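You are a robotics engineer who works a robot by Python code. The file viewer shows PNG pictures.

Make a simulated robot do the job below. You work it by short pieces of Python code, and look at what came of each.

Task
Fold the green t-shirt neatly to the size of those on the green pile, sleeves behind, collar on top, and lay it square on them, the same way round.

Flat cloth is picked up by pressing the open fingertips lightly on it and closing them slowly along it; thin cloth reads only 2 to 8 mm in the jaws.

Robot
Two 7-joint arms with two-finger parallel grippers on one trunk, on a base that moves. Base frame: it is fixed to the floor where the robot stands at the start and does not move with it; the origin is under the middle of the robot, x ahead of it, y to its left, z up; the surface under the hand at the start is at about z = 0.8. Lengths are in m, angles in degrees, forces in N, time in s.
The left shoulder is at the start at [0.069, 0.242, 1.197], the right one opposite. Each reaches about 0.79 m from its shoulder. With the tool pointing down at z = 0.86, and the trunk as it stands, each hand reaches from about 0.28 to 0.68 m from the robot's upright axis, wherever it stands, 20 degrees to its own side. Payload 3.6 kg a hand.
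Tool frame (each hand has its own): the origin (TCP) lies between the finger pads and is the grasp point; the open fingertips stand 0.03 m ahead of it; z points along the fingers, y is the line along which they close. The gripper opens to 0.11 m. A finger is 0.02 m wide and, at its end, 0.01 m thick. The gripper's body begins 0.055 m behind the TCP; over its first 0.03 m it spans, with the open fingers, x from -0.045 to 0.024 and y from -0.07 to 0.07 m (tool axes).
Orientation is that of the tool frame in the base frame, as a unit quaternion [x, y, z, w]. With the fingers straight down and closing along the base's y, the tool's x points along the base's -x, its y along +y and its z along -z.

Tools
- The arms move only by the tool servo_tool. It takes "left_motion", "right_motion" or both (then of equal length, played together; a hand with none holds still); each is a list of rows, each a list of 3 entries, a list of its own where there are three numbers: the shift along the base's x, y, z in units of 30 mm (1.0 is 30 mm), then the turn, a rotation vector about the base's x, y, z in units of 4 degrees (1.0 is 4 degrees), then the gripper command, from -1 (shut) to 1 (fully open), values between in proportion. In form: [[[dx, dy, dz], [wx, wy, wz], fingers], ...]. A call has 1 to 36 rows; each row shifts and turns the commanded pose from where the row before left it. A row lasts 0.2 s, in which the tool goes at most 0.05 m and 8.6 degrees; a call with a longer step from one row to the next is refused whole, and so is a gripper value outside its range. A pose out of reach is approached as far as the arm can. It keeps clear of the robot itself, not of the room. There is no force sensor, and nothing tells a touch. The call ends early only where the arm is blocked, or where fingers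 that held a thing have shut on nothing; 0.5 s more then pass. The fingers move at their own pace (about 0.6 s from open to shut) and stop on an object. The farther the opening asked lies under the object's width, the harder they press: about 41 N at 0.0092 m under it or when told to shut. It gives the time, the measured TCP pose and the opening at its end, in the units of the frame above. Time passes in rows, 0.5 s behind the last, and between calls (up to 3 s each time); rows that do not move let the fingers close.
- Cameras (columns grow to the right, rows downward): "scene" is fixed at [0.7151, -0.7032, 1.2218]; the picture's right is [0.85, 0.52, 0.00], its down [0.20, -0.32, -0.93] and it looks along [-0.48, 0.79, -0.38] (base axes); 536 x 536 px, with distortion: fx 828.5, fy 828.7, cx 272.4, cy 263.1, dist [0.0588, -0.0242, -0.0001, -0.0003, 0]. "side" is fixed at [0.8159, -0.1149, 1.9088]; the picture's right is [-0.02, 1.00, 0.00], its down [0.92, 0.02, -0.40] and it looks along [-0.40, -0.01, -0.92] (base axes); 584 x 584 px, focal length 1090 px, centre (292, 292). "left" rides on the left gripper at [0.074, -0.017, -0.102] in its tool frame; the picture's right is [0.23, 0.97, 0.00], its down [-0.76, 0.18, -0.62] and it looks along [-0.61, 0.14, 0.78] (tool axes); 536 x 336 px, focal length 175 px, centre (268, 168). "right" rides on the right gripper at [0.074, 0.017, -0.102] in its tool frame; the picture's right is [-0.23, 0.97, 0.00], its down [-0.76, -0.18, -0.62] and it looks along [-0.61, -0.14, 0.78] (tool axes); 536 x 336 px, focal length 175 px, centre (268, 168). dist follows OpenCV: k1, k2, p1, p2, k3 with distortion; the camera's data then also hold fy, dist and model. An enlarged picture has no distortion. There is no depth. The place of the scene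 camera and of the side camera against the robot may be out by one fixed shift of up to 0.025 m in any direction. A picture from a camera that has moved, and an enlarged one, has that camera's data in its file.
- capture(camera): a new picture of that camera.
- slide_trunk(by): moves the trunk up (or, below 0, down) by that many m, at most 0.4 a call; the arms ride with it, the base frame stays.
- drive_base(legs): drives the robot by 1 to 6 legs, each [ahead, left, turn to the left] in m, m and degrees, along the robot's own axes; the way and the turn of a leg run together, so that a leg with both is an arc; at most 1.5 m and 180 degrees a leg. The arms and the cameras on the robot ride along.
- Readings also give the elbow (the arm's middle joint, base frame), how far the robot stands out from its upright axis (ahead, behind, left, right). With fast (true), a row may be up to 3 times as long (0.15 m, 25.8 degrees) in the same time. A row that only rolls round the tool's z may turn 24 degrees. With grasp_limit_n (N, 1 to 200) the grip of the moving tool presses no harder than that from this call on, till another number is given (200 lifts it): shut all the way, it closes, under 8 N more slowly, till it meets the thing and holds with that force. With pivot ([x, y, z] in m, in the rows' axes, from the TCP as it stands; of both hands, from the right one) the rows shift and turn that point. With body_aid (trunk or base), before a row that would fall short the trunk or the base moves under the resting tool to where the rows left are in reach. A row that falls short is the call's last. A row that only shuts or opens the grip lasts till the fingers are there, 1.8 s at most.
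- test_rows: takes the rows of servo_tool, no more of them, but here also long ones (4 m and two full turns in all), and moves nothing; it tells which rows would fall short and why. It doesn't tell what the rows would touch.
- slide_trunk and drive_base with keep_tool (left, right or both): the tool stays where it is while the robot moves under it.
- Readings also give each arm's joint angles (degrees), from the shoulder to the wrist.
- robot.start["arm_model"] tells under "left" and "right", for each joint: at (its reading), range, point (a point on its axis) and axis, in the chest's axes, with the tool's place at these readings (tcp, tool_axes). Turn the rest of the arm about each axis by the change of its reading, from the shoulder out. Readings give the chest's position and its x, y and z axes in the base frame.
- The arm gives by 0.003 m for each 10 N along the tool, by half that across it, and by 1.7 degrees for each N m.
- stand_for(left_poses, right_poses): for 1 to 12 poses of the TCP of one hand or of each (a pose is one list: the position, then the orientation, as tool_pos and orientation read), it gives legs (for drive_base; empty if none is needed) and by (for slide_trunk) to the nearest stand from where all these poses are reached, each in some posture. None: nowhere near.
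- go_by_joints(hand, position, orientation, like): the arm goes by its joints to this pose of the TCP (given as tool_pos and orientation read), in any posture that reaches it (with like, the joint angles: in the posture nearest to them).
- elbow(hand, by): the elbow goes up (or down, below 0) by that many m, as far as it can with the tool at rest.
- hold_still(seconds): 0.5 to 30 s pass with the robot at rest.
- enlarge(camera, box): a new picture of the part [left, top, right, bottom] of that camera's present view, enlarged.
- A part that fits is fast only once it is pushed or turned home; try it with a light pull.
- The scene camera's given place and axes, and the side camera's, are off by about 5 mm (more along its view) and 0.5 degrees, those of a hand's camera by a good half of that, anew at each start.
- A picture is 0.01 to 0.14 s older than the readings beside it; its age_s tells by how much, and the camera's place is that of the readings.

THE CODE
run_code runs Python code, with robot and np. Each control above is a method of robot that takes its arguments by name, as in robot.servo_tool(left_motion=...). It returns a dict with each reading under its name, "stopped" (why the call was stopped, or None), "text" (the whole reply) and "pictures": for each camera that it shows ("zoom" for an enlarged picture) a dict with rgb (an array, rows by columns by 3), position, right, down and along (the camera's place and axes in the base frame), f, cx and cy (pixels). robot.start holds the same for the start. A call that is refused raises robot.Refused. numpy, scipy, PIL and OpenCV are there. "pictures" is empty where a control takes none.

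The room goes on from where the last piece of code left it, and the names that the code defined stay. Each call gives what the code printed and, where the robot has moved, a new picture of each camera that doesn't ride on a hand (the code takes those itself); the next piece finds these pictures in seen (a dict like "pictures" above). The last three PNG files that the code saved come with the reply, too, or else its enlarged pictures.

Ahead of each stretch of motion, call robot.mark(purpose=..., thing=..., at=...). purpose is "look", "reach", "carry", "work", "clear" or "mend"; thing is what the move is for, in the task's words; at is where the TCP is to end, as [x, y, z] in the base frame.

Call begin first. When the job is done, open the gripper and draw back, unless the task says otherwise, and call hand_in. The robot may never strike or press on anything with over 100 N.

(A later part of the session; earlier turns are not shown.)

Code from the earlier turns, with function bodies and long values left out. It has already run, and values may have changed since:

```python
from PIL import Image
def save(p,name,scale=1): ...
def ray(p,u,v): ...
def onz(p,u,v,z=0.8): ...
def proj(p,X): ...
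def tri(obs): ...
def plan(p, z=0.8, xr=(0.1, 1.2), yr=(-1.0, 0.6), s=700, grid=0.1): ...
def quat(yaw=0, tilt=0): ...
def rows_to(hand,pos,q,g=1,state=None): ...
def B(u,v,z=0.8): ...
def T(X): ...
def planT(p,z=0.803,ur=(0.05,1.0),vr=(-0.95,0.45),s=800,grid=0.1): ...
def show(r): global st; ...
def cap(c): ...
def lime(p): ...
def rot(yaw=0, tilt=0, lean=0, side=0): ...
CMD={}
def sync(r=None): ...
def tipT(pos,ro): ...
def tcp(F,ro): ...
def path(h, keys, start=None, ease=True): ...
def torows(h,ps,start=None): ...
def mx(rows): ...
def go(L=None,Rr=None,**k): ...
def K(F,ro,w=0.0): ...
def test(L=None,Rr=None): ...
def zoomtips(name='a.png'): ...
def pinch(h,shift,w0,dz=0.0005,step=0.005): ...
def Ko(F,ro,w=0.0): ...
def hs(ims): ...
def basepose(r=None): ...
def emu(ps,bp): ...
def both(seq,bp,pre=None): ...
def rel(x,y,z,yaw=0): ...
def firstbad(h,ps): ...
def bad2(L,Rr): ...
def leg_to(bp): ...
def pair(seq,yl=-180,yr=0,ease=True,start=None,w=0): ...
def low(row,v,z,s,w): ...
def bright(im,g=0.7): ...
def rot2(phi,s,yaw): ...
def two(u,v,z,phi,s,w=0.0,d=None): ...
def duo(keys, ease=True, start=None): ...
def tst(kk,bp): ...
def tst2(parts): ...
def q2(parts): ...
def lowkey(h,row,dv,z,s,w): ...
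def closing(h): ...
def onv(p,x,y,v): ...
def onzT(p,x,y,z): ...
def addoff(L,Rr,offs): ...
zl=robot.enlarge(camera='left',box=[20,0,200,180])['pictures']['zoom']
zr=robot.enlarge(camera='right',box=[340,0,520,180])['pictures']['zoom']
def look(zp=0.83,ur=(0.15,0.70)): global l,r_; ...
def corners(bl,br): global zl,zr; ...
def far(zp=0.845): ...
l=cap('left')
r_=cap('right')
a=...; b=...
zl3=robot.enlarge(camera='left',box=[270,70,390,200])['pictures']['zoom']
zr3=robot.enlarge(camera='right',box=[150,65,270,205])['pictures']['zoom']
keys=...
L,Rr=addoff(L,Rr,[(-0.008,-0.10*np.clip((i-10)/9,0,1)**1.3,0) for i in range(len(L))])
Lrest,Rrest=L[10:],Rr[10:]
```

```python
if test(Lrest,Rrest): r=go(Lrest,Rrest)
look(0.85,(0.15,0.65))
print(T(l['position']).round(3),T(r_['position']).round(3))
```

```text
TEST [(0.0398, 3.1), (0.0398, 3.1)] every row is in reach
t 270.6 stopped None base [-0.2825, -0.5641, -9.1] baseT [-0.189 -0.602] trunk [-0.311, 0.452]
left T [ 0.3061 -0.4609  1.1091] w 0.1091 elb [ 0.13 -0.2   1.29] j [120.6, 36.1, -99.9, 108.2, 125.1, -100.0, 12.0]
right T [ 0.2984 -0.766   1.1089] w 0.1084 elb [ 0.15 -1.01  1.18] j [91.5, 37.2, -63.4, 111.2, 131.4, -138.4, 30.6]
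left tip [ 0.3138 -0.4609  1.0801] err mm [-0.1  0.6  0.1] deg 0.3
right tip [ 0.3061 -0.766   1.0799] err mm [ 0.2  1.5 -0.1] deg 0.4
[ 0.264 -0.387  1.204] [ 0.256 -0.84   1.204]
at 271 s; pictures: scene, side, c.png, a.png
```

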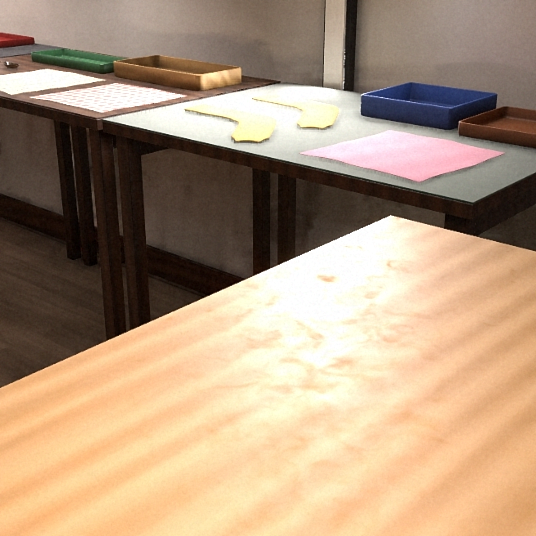

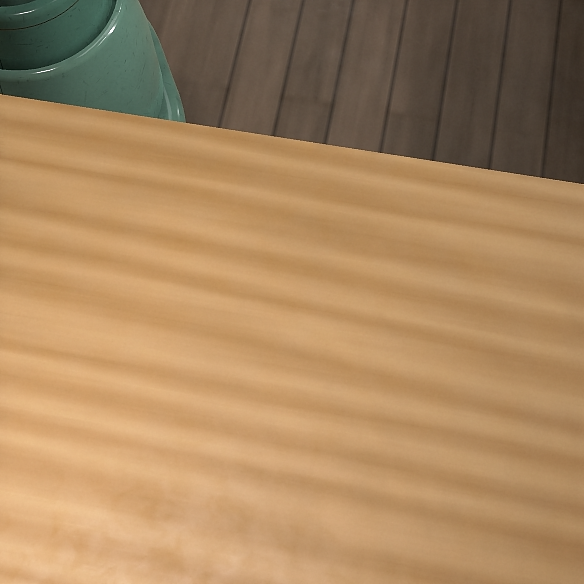

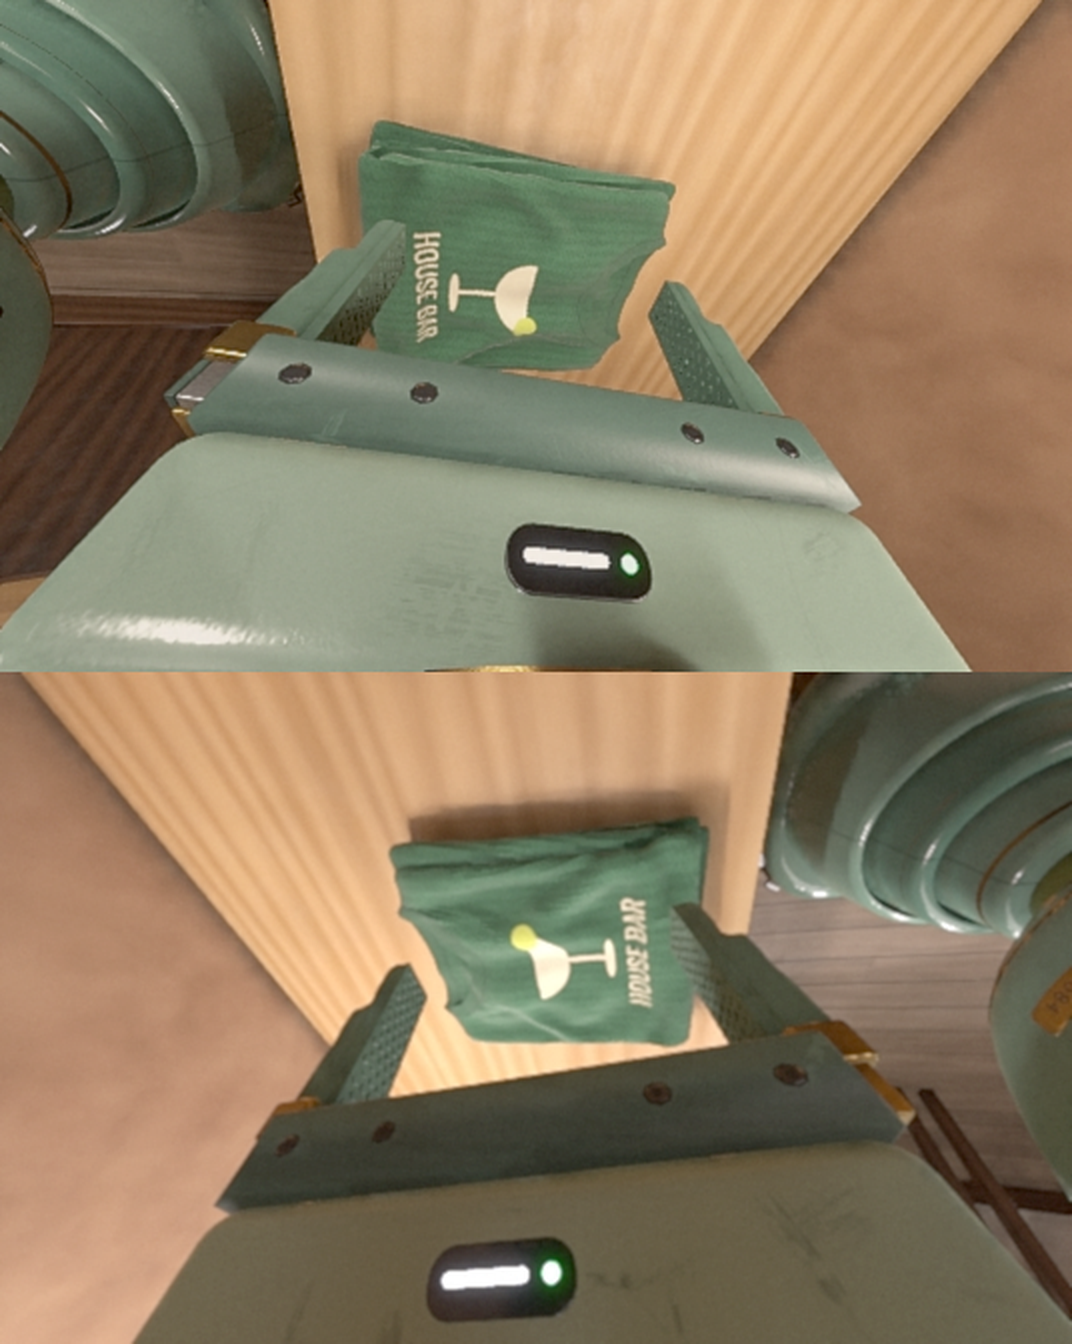

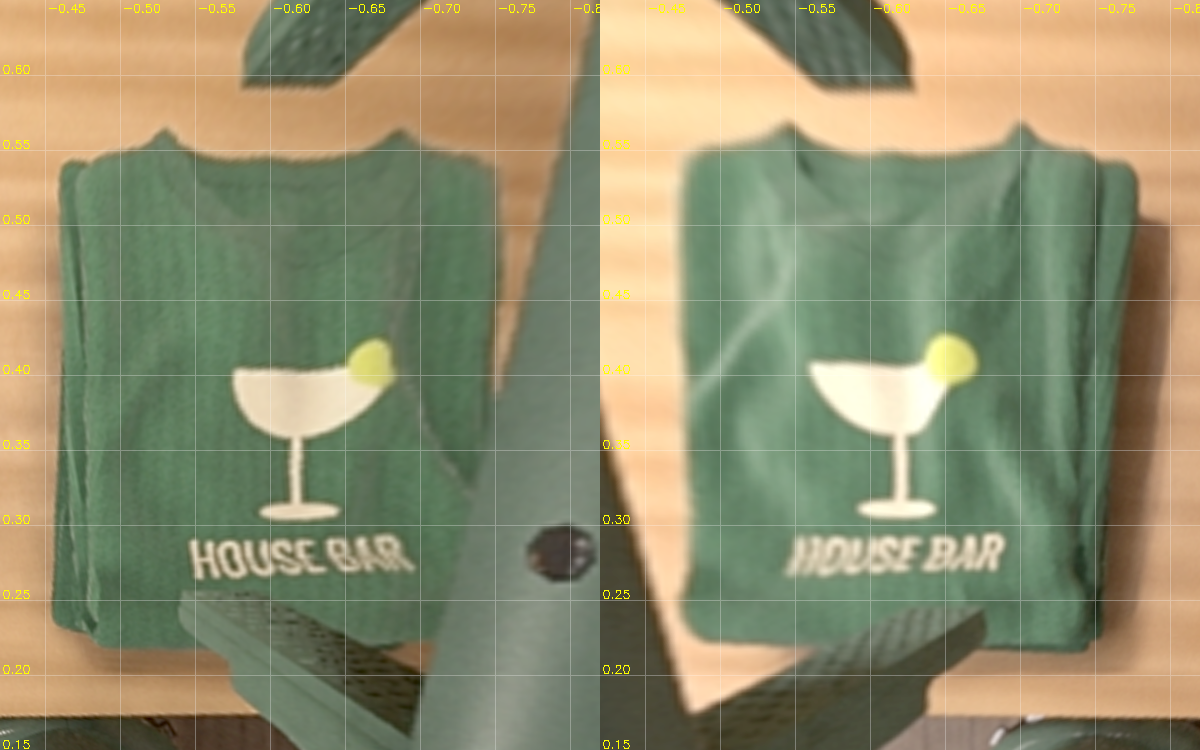

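```python
corners([165,50,365,195],[180,55,380,195])
a=planT(zl,0.845,(0.19,0.60),(-0.81,-0.43),2000,0.02); b=planT(zr,0.845,(0.19,0.60),(-0.81,-0.43),2000,0.02)
Image.fromarray(bright(np.hstack([a,b]))).save('a.png')
zl4=robot.enlarge(camera='left',box=[175,50,345,110])['pictures']['zoom']; zr4=robot.enlarge(camera='right',box=[188,60,362,115])['pictures']['zoom']
Image.fromarray(bright(np.vstack([zl4['rgb'],zr4['rgb']]),0.7)).resize((1300,1630),Image.LANCZOS).save('c.png')
```

```text
at 271 s; pictures: b.png, a.png, c.png
```

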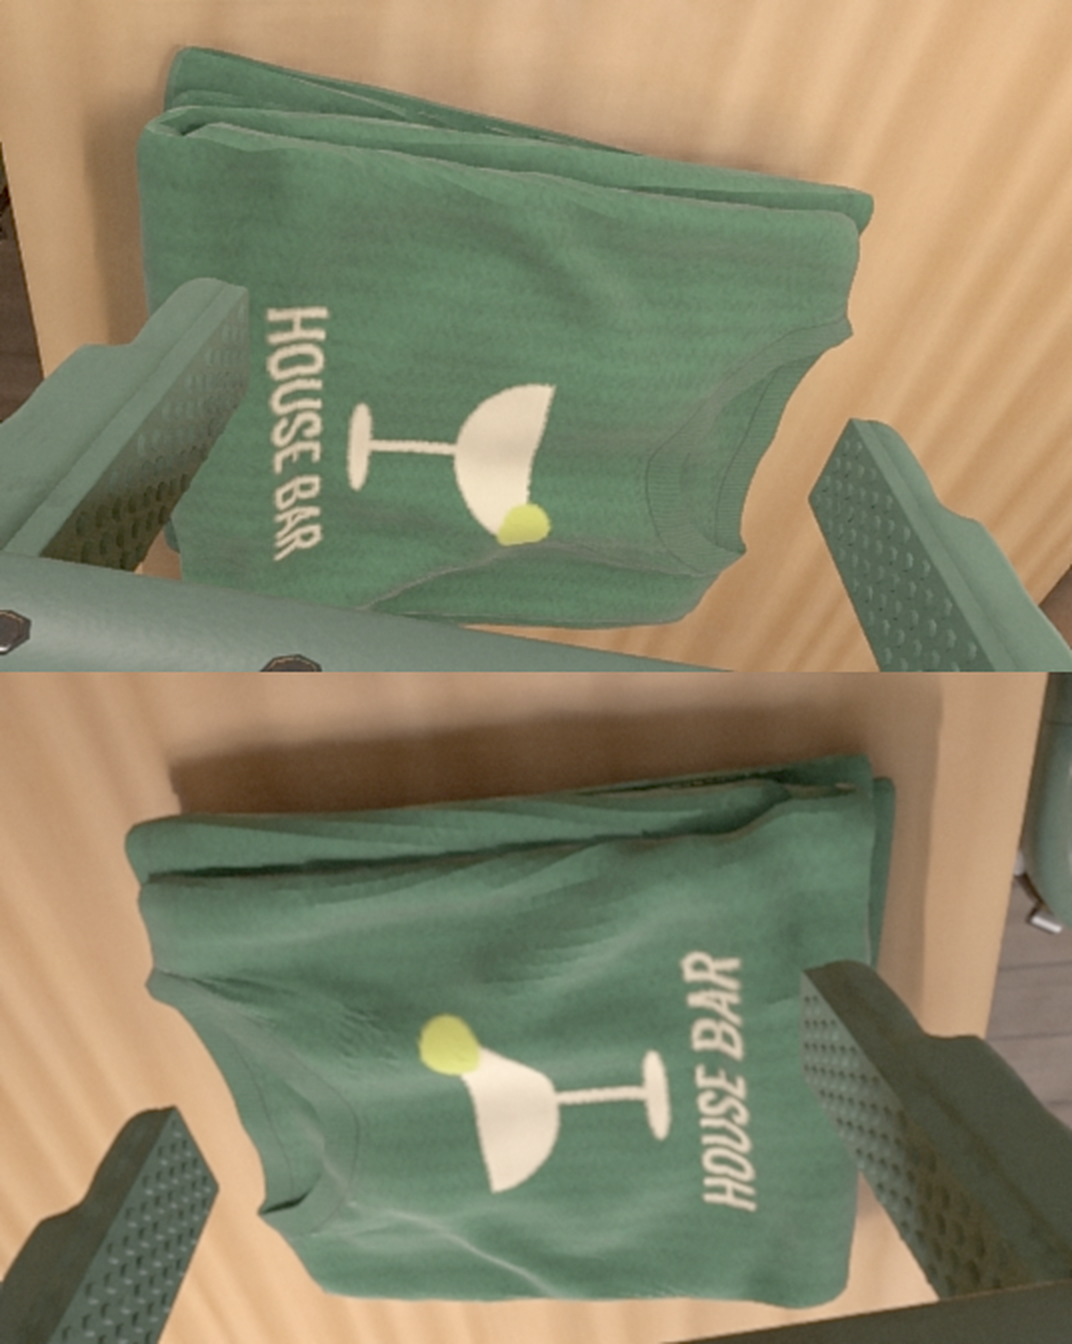

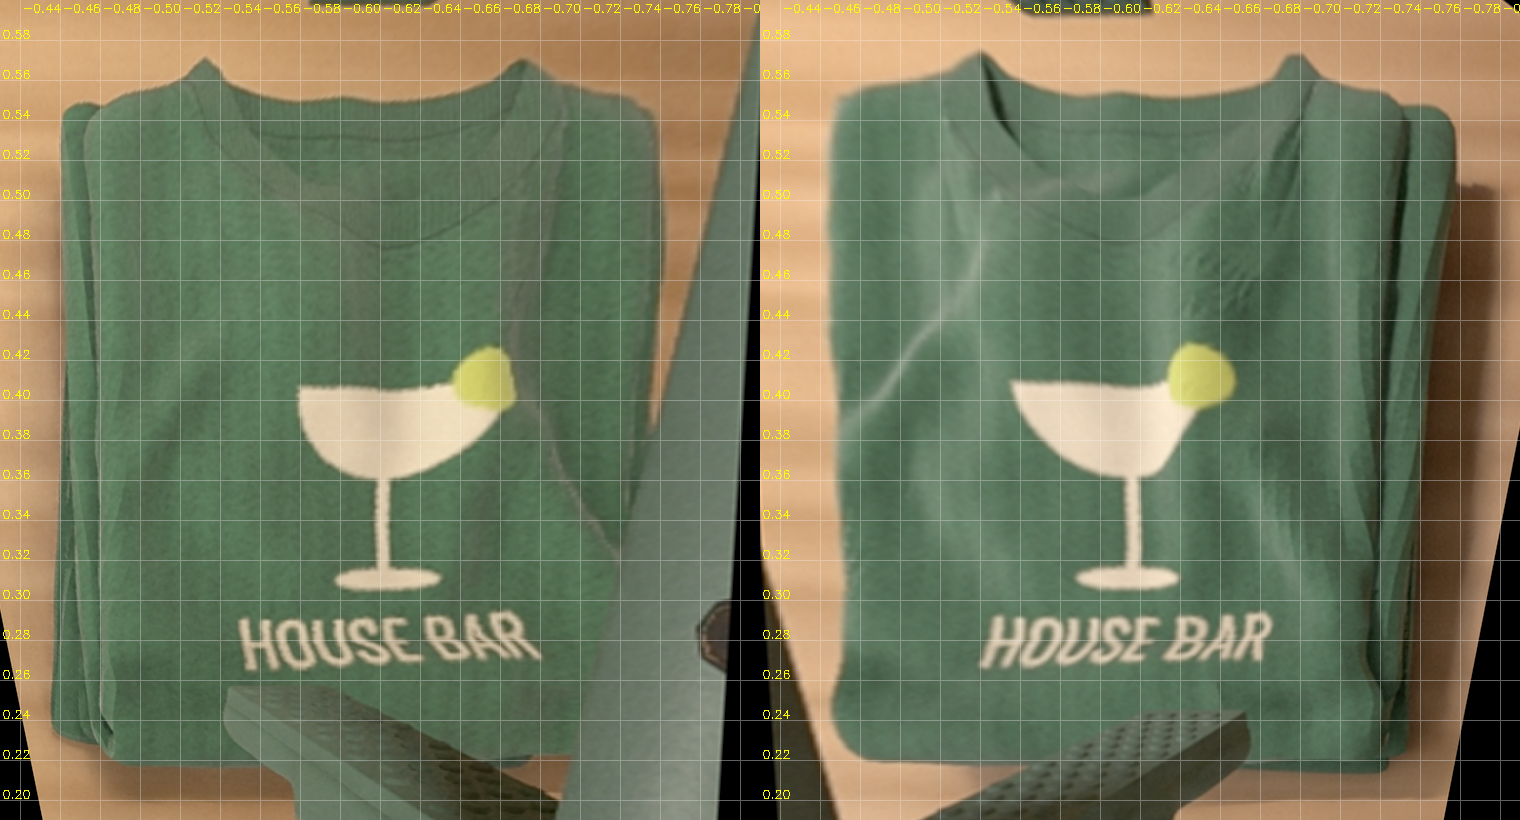

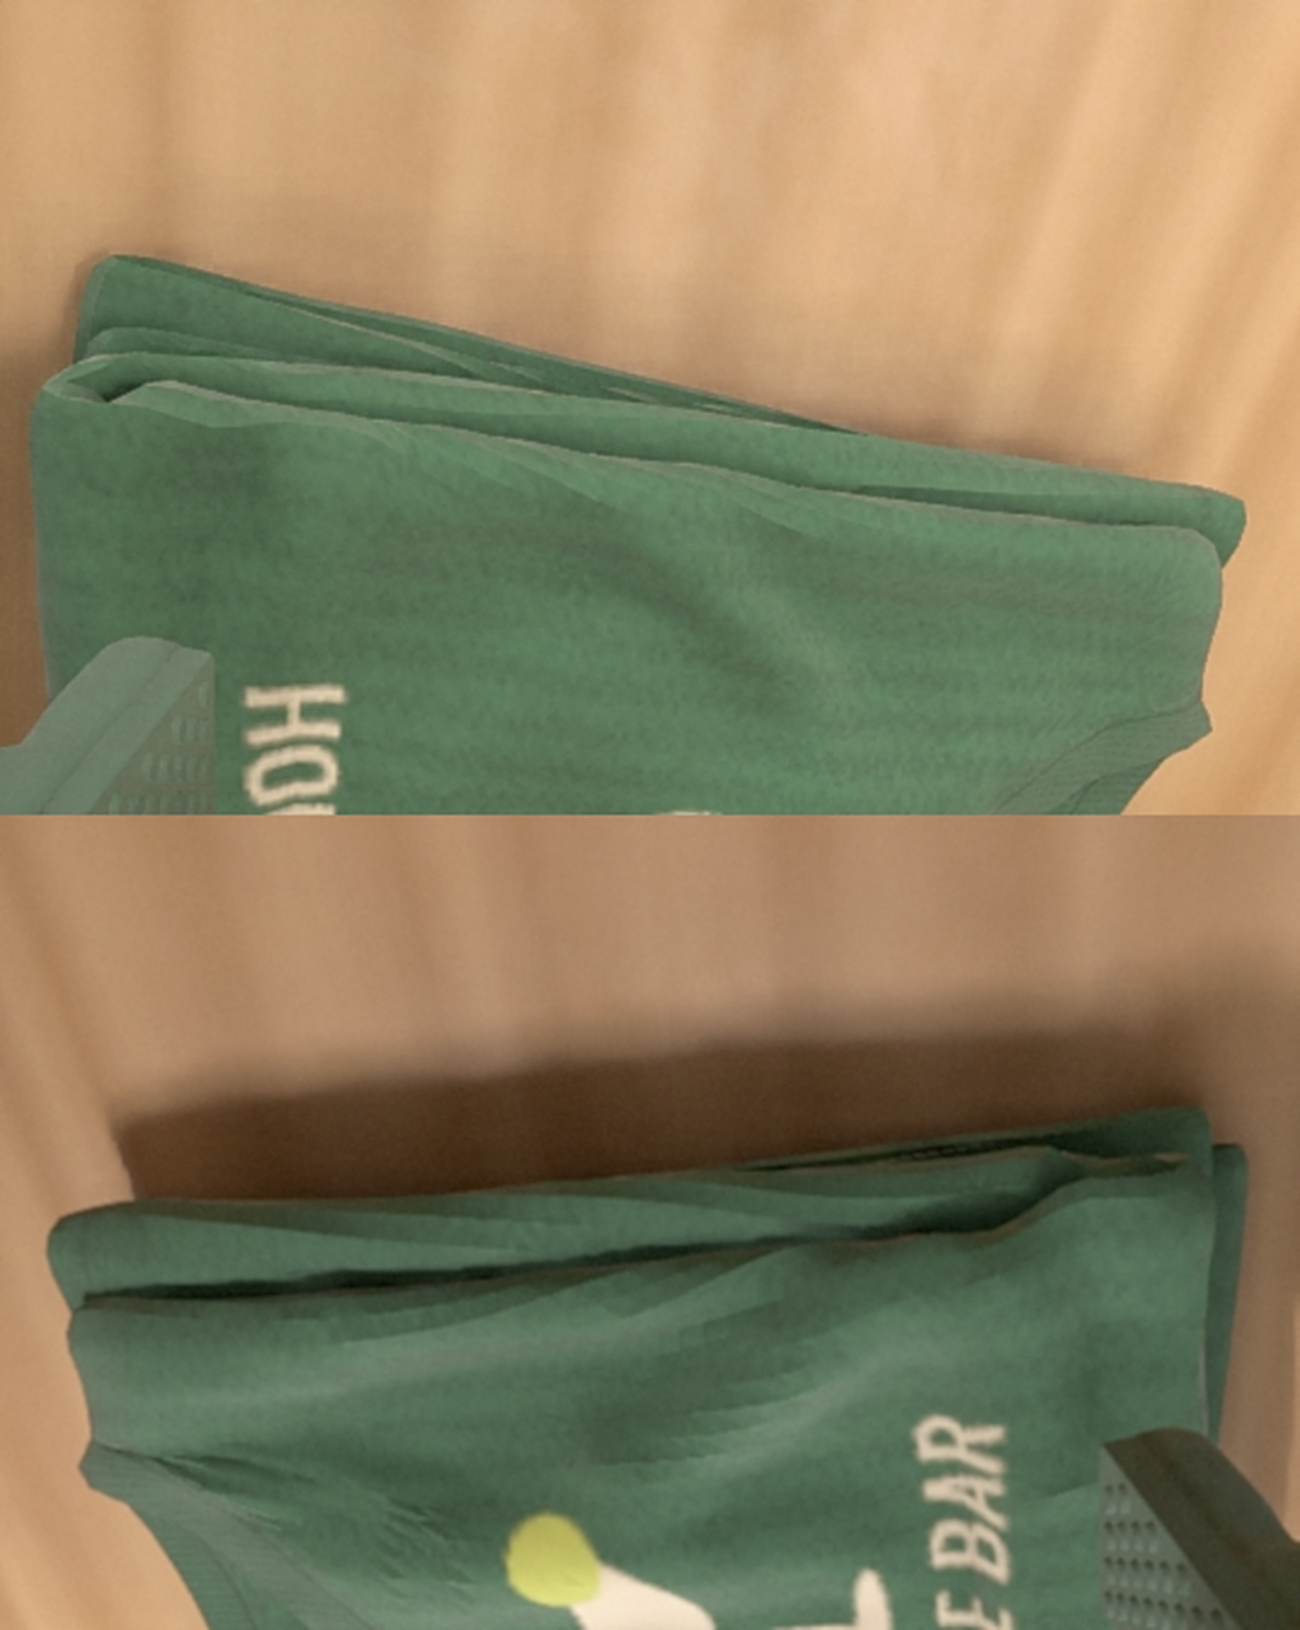

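```python
RL=rot(-90,lean=25,side=-25); RR=rot(90,lean=25,side=25)
L=path('left',[(8,(0.465,-0.432,0.915),rot(-90,lean=23,side=-20),0.0),(13,(0.505,-0.441,0.822),RL,0.0)])
Rr=path('right',[(8,(0.465,-0.805,0.915),rot(90,lean=23,side=20),0.0),(13,(0.505,-0.798,0.822),RR,0.0)])
L2=path('left',[(3,(0.505,-0.462,0.826),RL,0),(7,(0.505,-0.478,0.836),RL,0)],start=L[-1])
R2=path('right',[(3,(0.505,-0.774,0.826),RR,0),(7,(0.505,-0.756,0.836),RR,0)],start=Rr[-1])
ok=test(L+L2,Rr+R2)
if ok:
    robot.mark(purpose='reach',thing='hem corners of the green t-shirt',at=[float(a) for a in L[-1][0]])
    r=go(L,Rr)
    look(0.835,(0.3,0.65))
    corners([170,70,370,195],[166,70,366,195])
```

```text
TEST [(0.04, 4.2), (0.0411, 4.2)] every row is in reach
t 273.7 stopped None base [-0.2824, -0.5641, -9.1] baseT [-0.189 -0.602] trunk [-0.311, 0.452]
left T [ 0.4914 -0.4289  0.8464] w 0.0 elb [ 0.15 -0.25  1.09] j [75.4, 26.1, -84.5, 53.9, 100.1, -47.7, -49.8]
right T [ 0.493  -0.8082  0.8464] w 0.0 elb [ 0.13 -0.92  1.02] j [56.7, 17.1, -30.2, 51.5, 73.3, -74.4, -56.8]
left tip [ 0.5041 -0.4404  0.8218] err mm [-0.9  0.7 -0.2] deg 0.2
right tip [ 0.5055 -0.7967  0.8217] err mm [ 0.6  1.3 -0.2] deg 0.3
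at 274 s; pictures: scene, side, c.png, a.png, b.png
```

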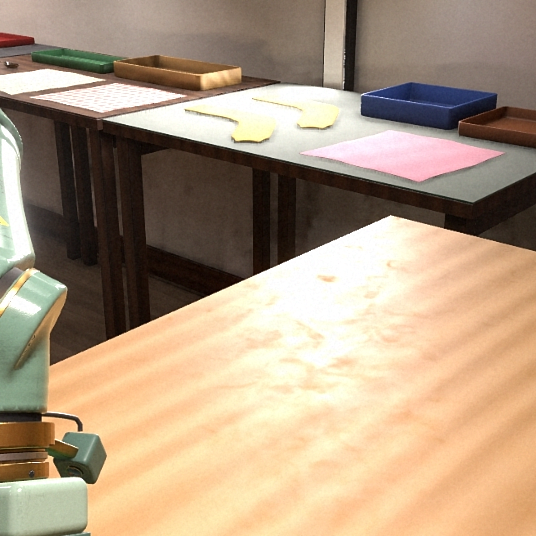

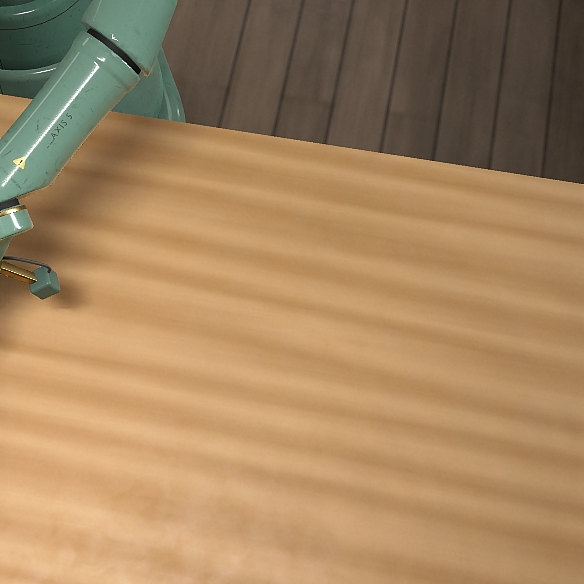

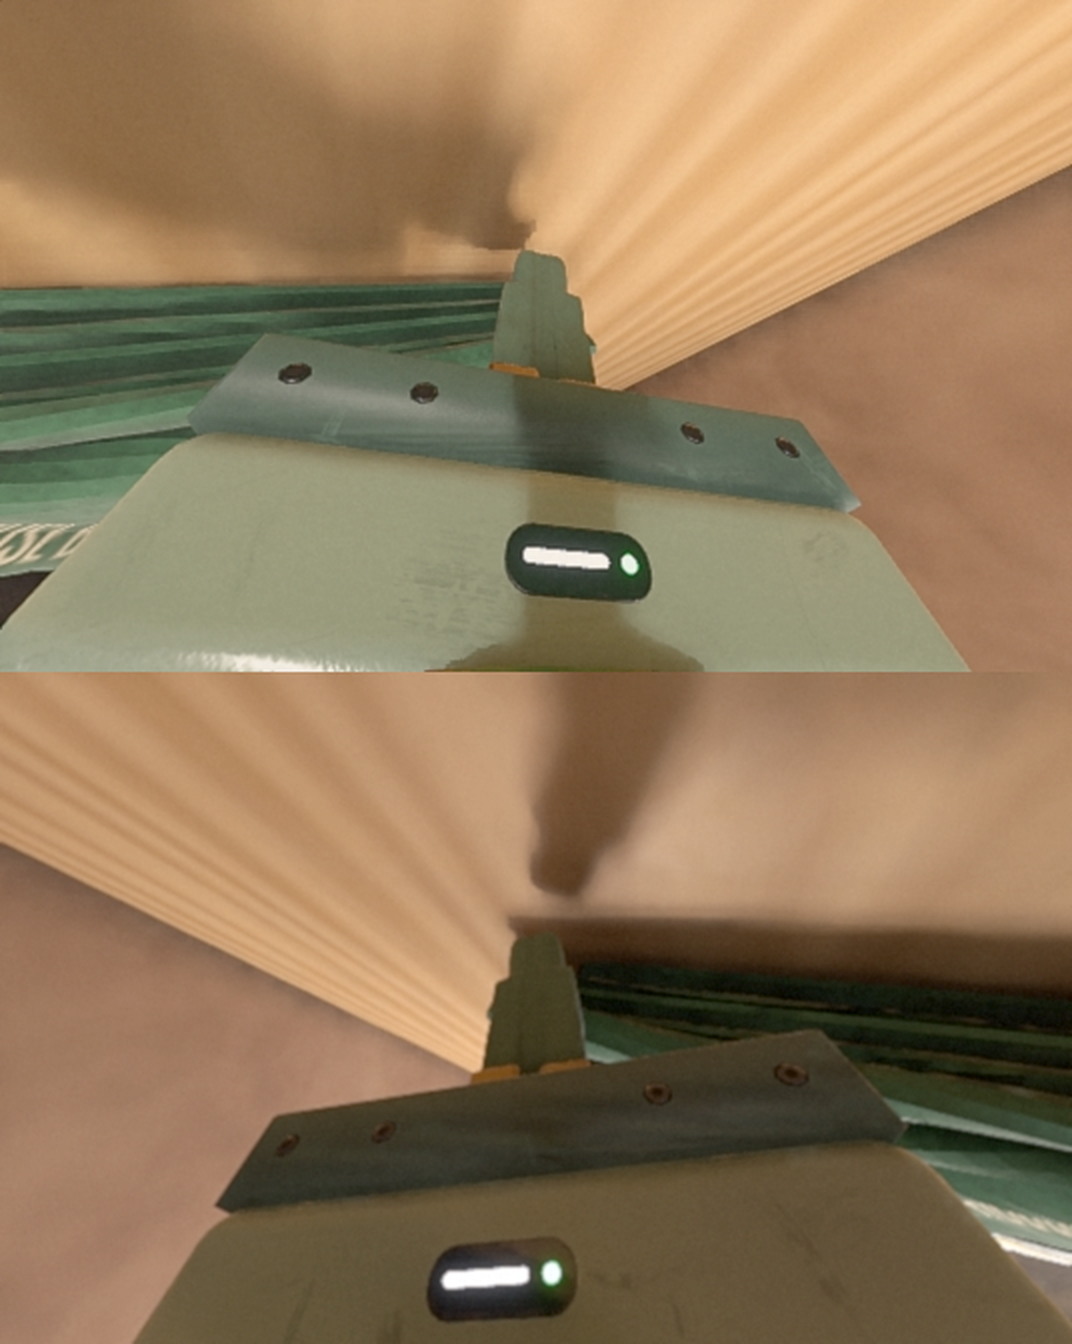

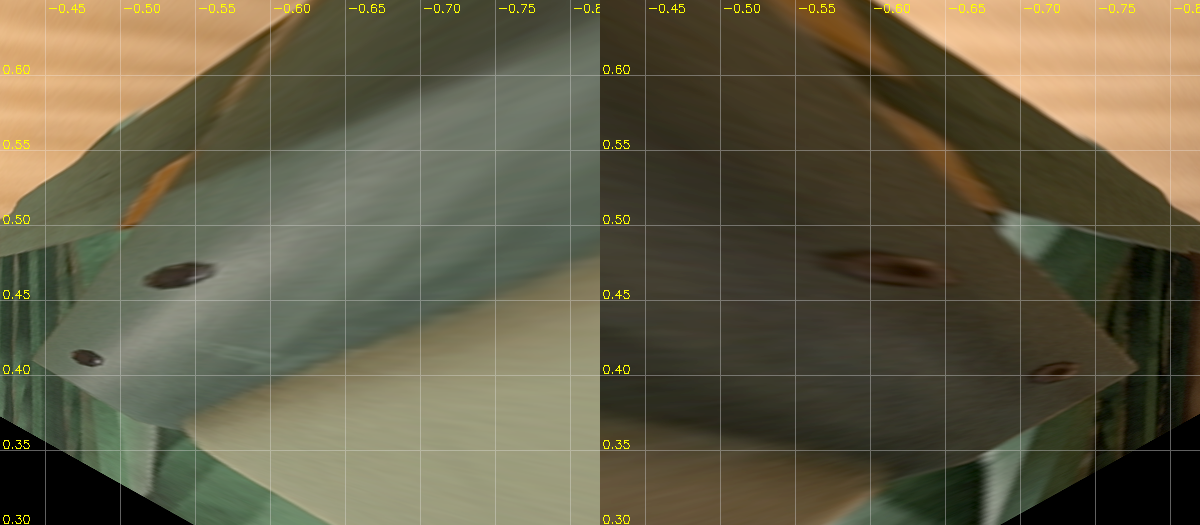

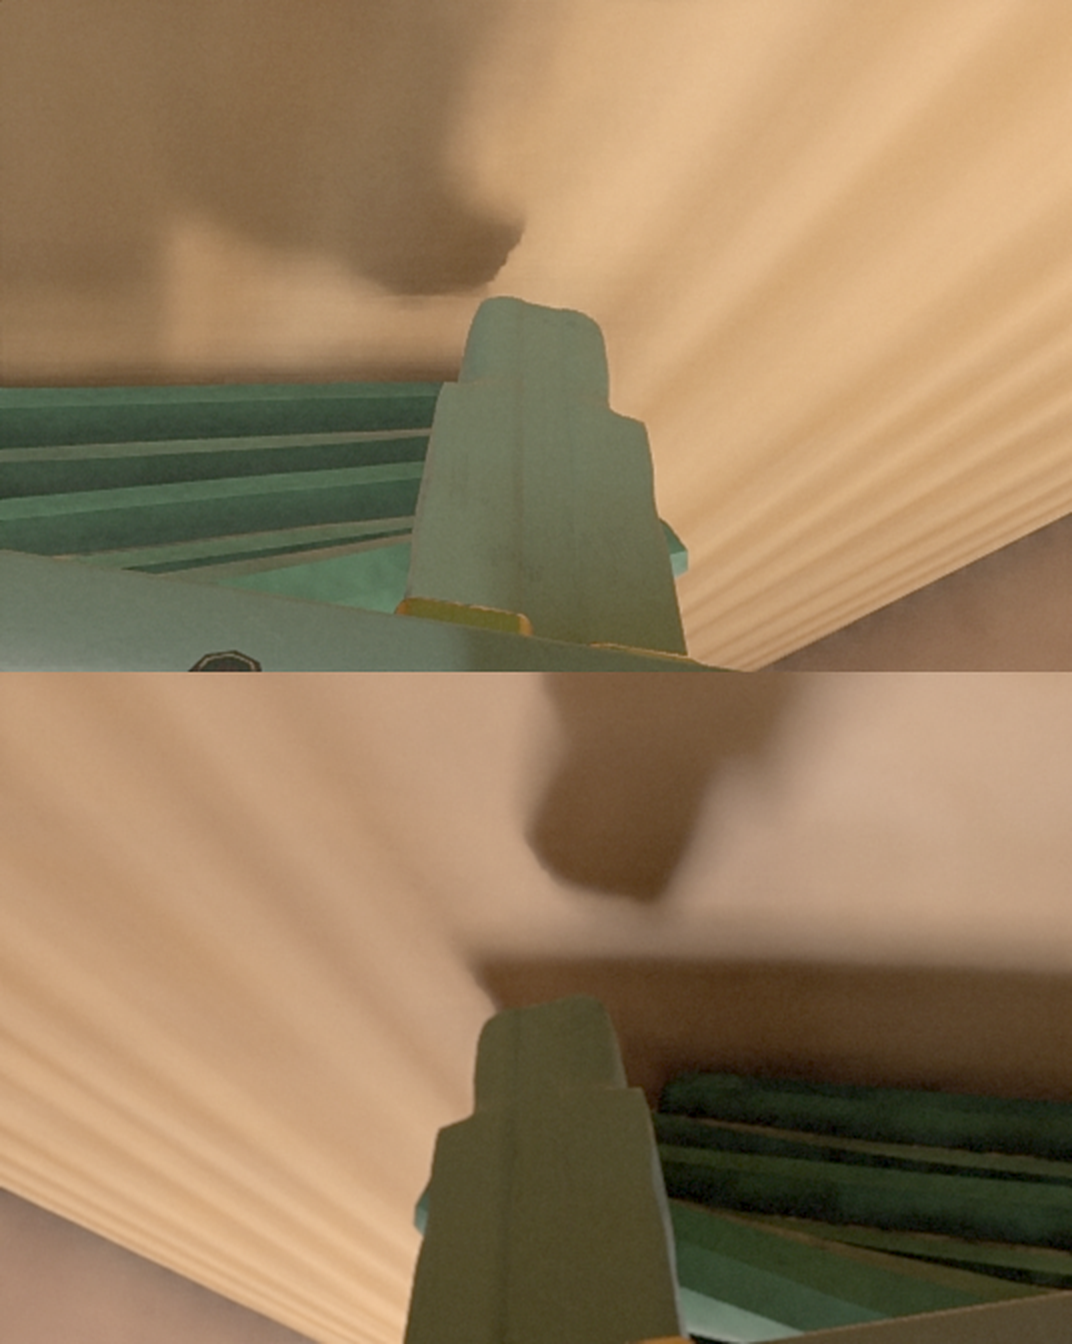

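```python
print(T(zl['position']).round(3),T(zr['position']).round(3))
print('L hem lower',onv(zl,200,272,-0.465).round(3),'corner',onv(zl,340,278,-0.463).round(3),'pile top',onv(zl,100,277,-0.477).round(3),'pile foot',onzT(zl,200,191,0.802))
print('R hem lower',onv(zr,345,267,-0.772).round(3),'corner',onv(zr,209,270,-0.775).round(3),'pile top',onv(zr,480,300,-0.757).round(3),'pile foot',onzT(zr,345,201,0.802))
```

```text
[ 0.433 -0.326  0.892] [ 0.434 -0.912  0.893]
L hem lower [ 0.486 -0.465  0.837] corner [ 0.539 -0.463  0.847] pile top [ 0.457 -0.477  0.83 ] pile foot [ 0.497 -0.471  0.802]
R hem lower [ 0.485 -0.772  0.835] corner [ 0.536 -0.775  0.843] pile top [ 0.443 -0.757  0.835] pile foot [ 0.496 -0.76   0.802]
at 274 s; pictures: none, as the robot has not moved
```

```python
L2=path('left',[(3,(0.505,-0.458,0.832),RL,0),(8,(0.505,-0.480,0.841),RL,0)])
R2=path('right',[(3,(0.505,-0.779,0.831),RR,0),(8,(0.505,-0.754,0.841),RR,0)])
robot.mark(purpose='work',thing='hem corners of the green t-shirt',at=[float(a) for a in L2[-1][0]])
if test(L2,R2): r=go(L2,R2)
look(0.835,(0.3,0.65))
corners([170,70,370,195],[166,70,366,195])
print('L foot',onzT(zl,200,191,0.802))
```

```text
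TEST [(0.0083, 0.0), (0.0092, 0.0)] every row is in reach
t 275.6 stopped None base [-0.2825, -0.5641, -9.1] baseT [-0.189 -0.602] trunk [-0.311, 0.452]
left T [ 0.492  -0.4681  0.8653] w 0.0 elb [ 0.16 -0.26  1.09] j [77.9, 23.3, -86.0, 56.3, 96.2, -49.0, -41.2]
right T [ 0.4928 -0.7645  0.865 ] w 0.0 elb [ 0.13 -0.91  1.02] j [57.5, 14.4, -32.5, 55.7, 70.3, -76.5, -48.6]
left tip [ 0.5047 -0.4795  0.8407] err mm [-0.4  0.4 -0.3] deg 0.3
right tip [ 0.5054 -0.7531  0.8403] err mm [ 0.5  0.9 -0.6] deg 0.2
L foot [ 0.511 -0.54   0.802]
at 276 s; pictures: scene, side, c.png, a.png, b.png
```

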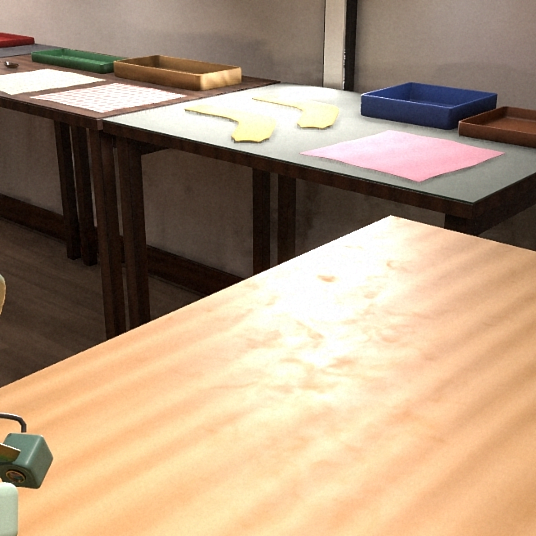

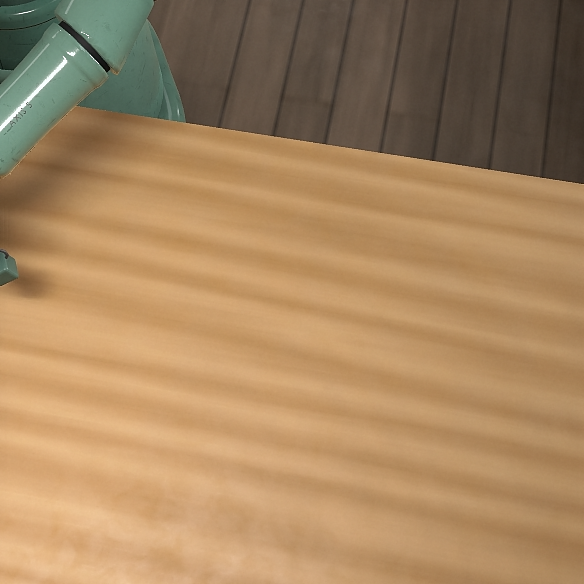

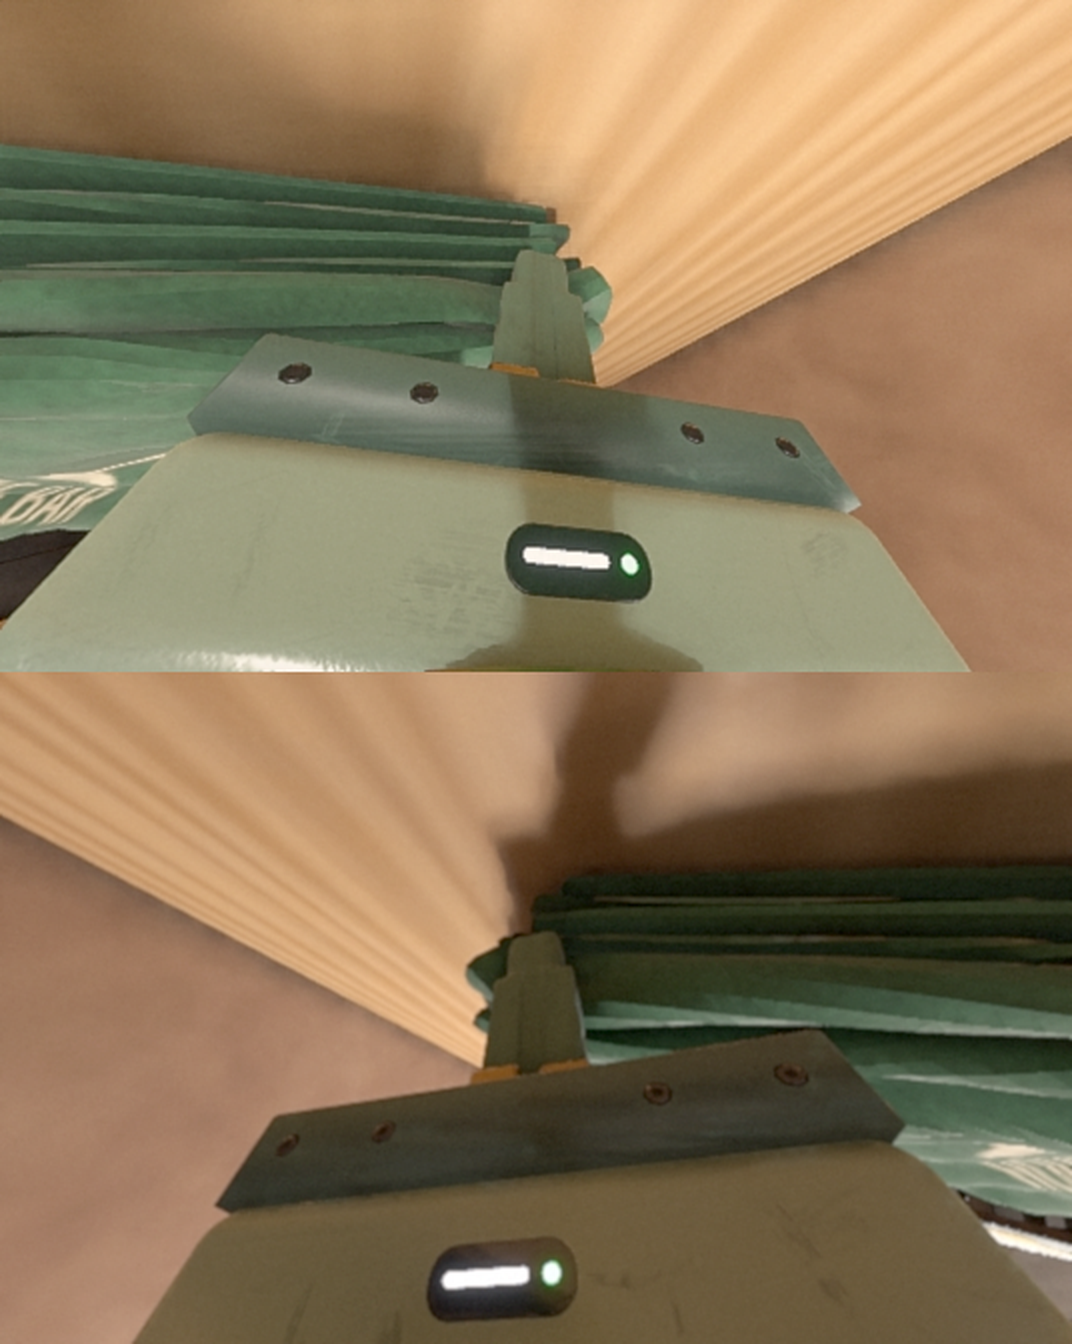

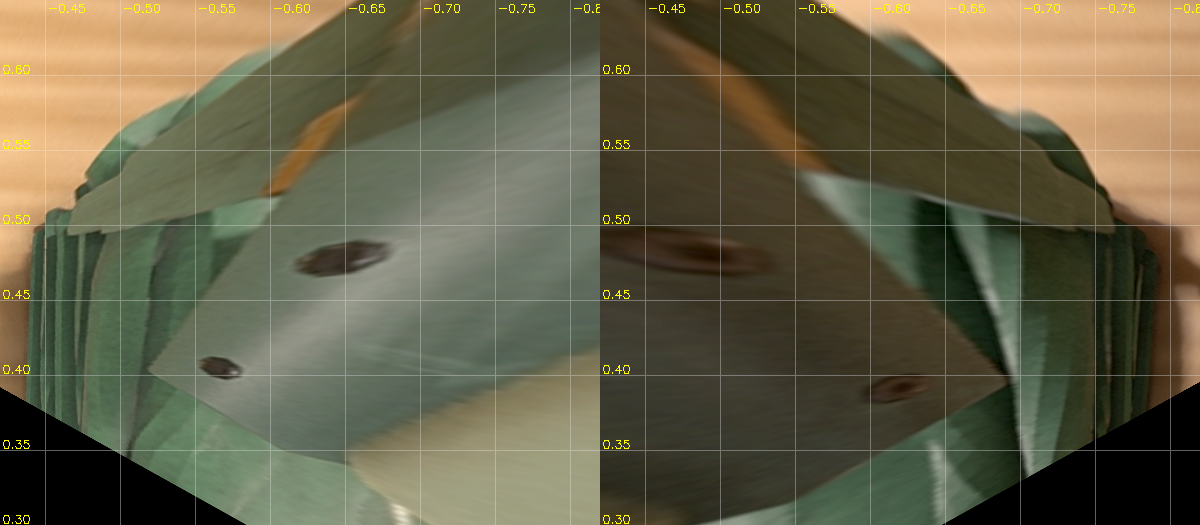

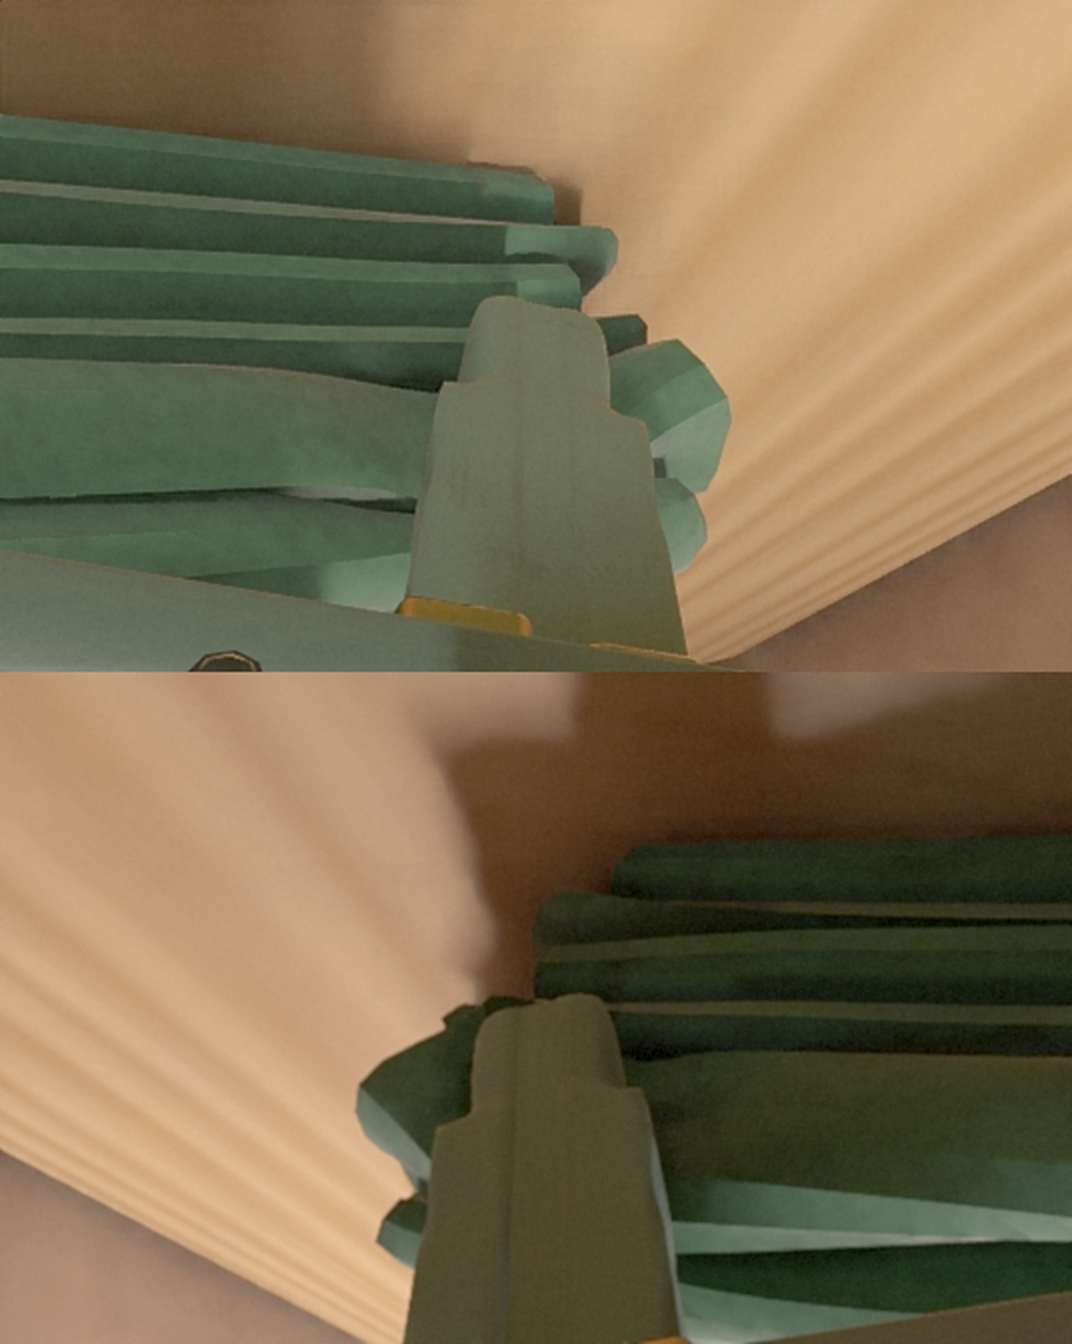

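```python
L=path('left',[(4,(0.503,-0.447,0.846),RL,0.0),(7,(0.48,-0.432,0.905),rot(-90,lean=23,side=-19),0.04),(15,(0.335,-0.46,1.08),rot(-90,lean=12,side=0),0.11)])
Rr=path('right',[(4,(0.503,-0.788,0.846),RR,0.0),(7,(0.48,-0.803,0.905),rot(90,lean=23,side=19),0.04),(15,(0.335,-0.77,1.08),rot(90,lean=12,side=0),0.11)])
robot.mark(purpose='clear',thing='folded green t-shirt',at=[float(a) for a in L[-1][0]])
if test(L,Rr): r=go(L,Rr)
corners([155,50,355,195],[186,55,386,195])
a=planT(zl,0.845,(0.19,0.60),(-0.81,-0.43),2000,0.02); b=planT(zr,0.845,(0.19,0.60),(-0.81,-0.43),2000,0.02)
Image.fromarray(bright(np.hstack([a,b]))).save('a.png')
```

```text
TEST [(0.0401, 4.1), (0.0401, 4.1)] every row is in reach
t 279.1 stopped None base [-0.2825, -0.5641, -9.1] baseT [-0.189 -0.602] trunk [-0.311, 0.452]
left T [ 0.3283 -0.4593  1.1086] w 0.1102 elb [ 0.14 -0.21  1.29] j [118.6, 34.0, -98.9, 100.4, 128.2, -102.1, 7.5]
right T [ 0.329  -0.7697  1.109 ] w 0.1102 elb [ 0.15 -1.    1.17] j [90.6, 33.9, -61.4, 101.6, 132.1, -141.5, 26.1]
left tip [ 0.3344 -0.4594  1.0792] err mm [-0.5  0.7 -0.7] deg 0.2
right tip [ 0.3352 -0.7696  1.0797] err mm [ 0.2  0.3 -0.3] deg 0.3
at 279 s; pictures: scene, side, b.png, a.png
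```

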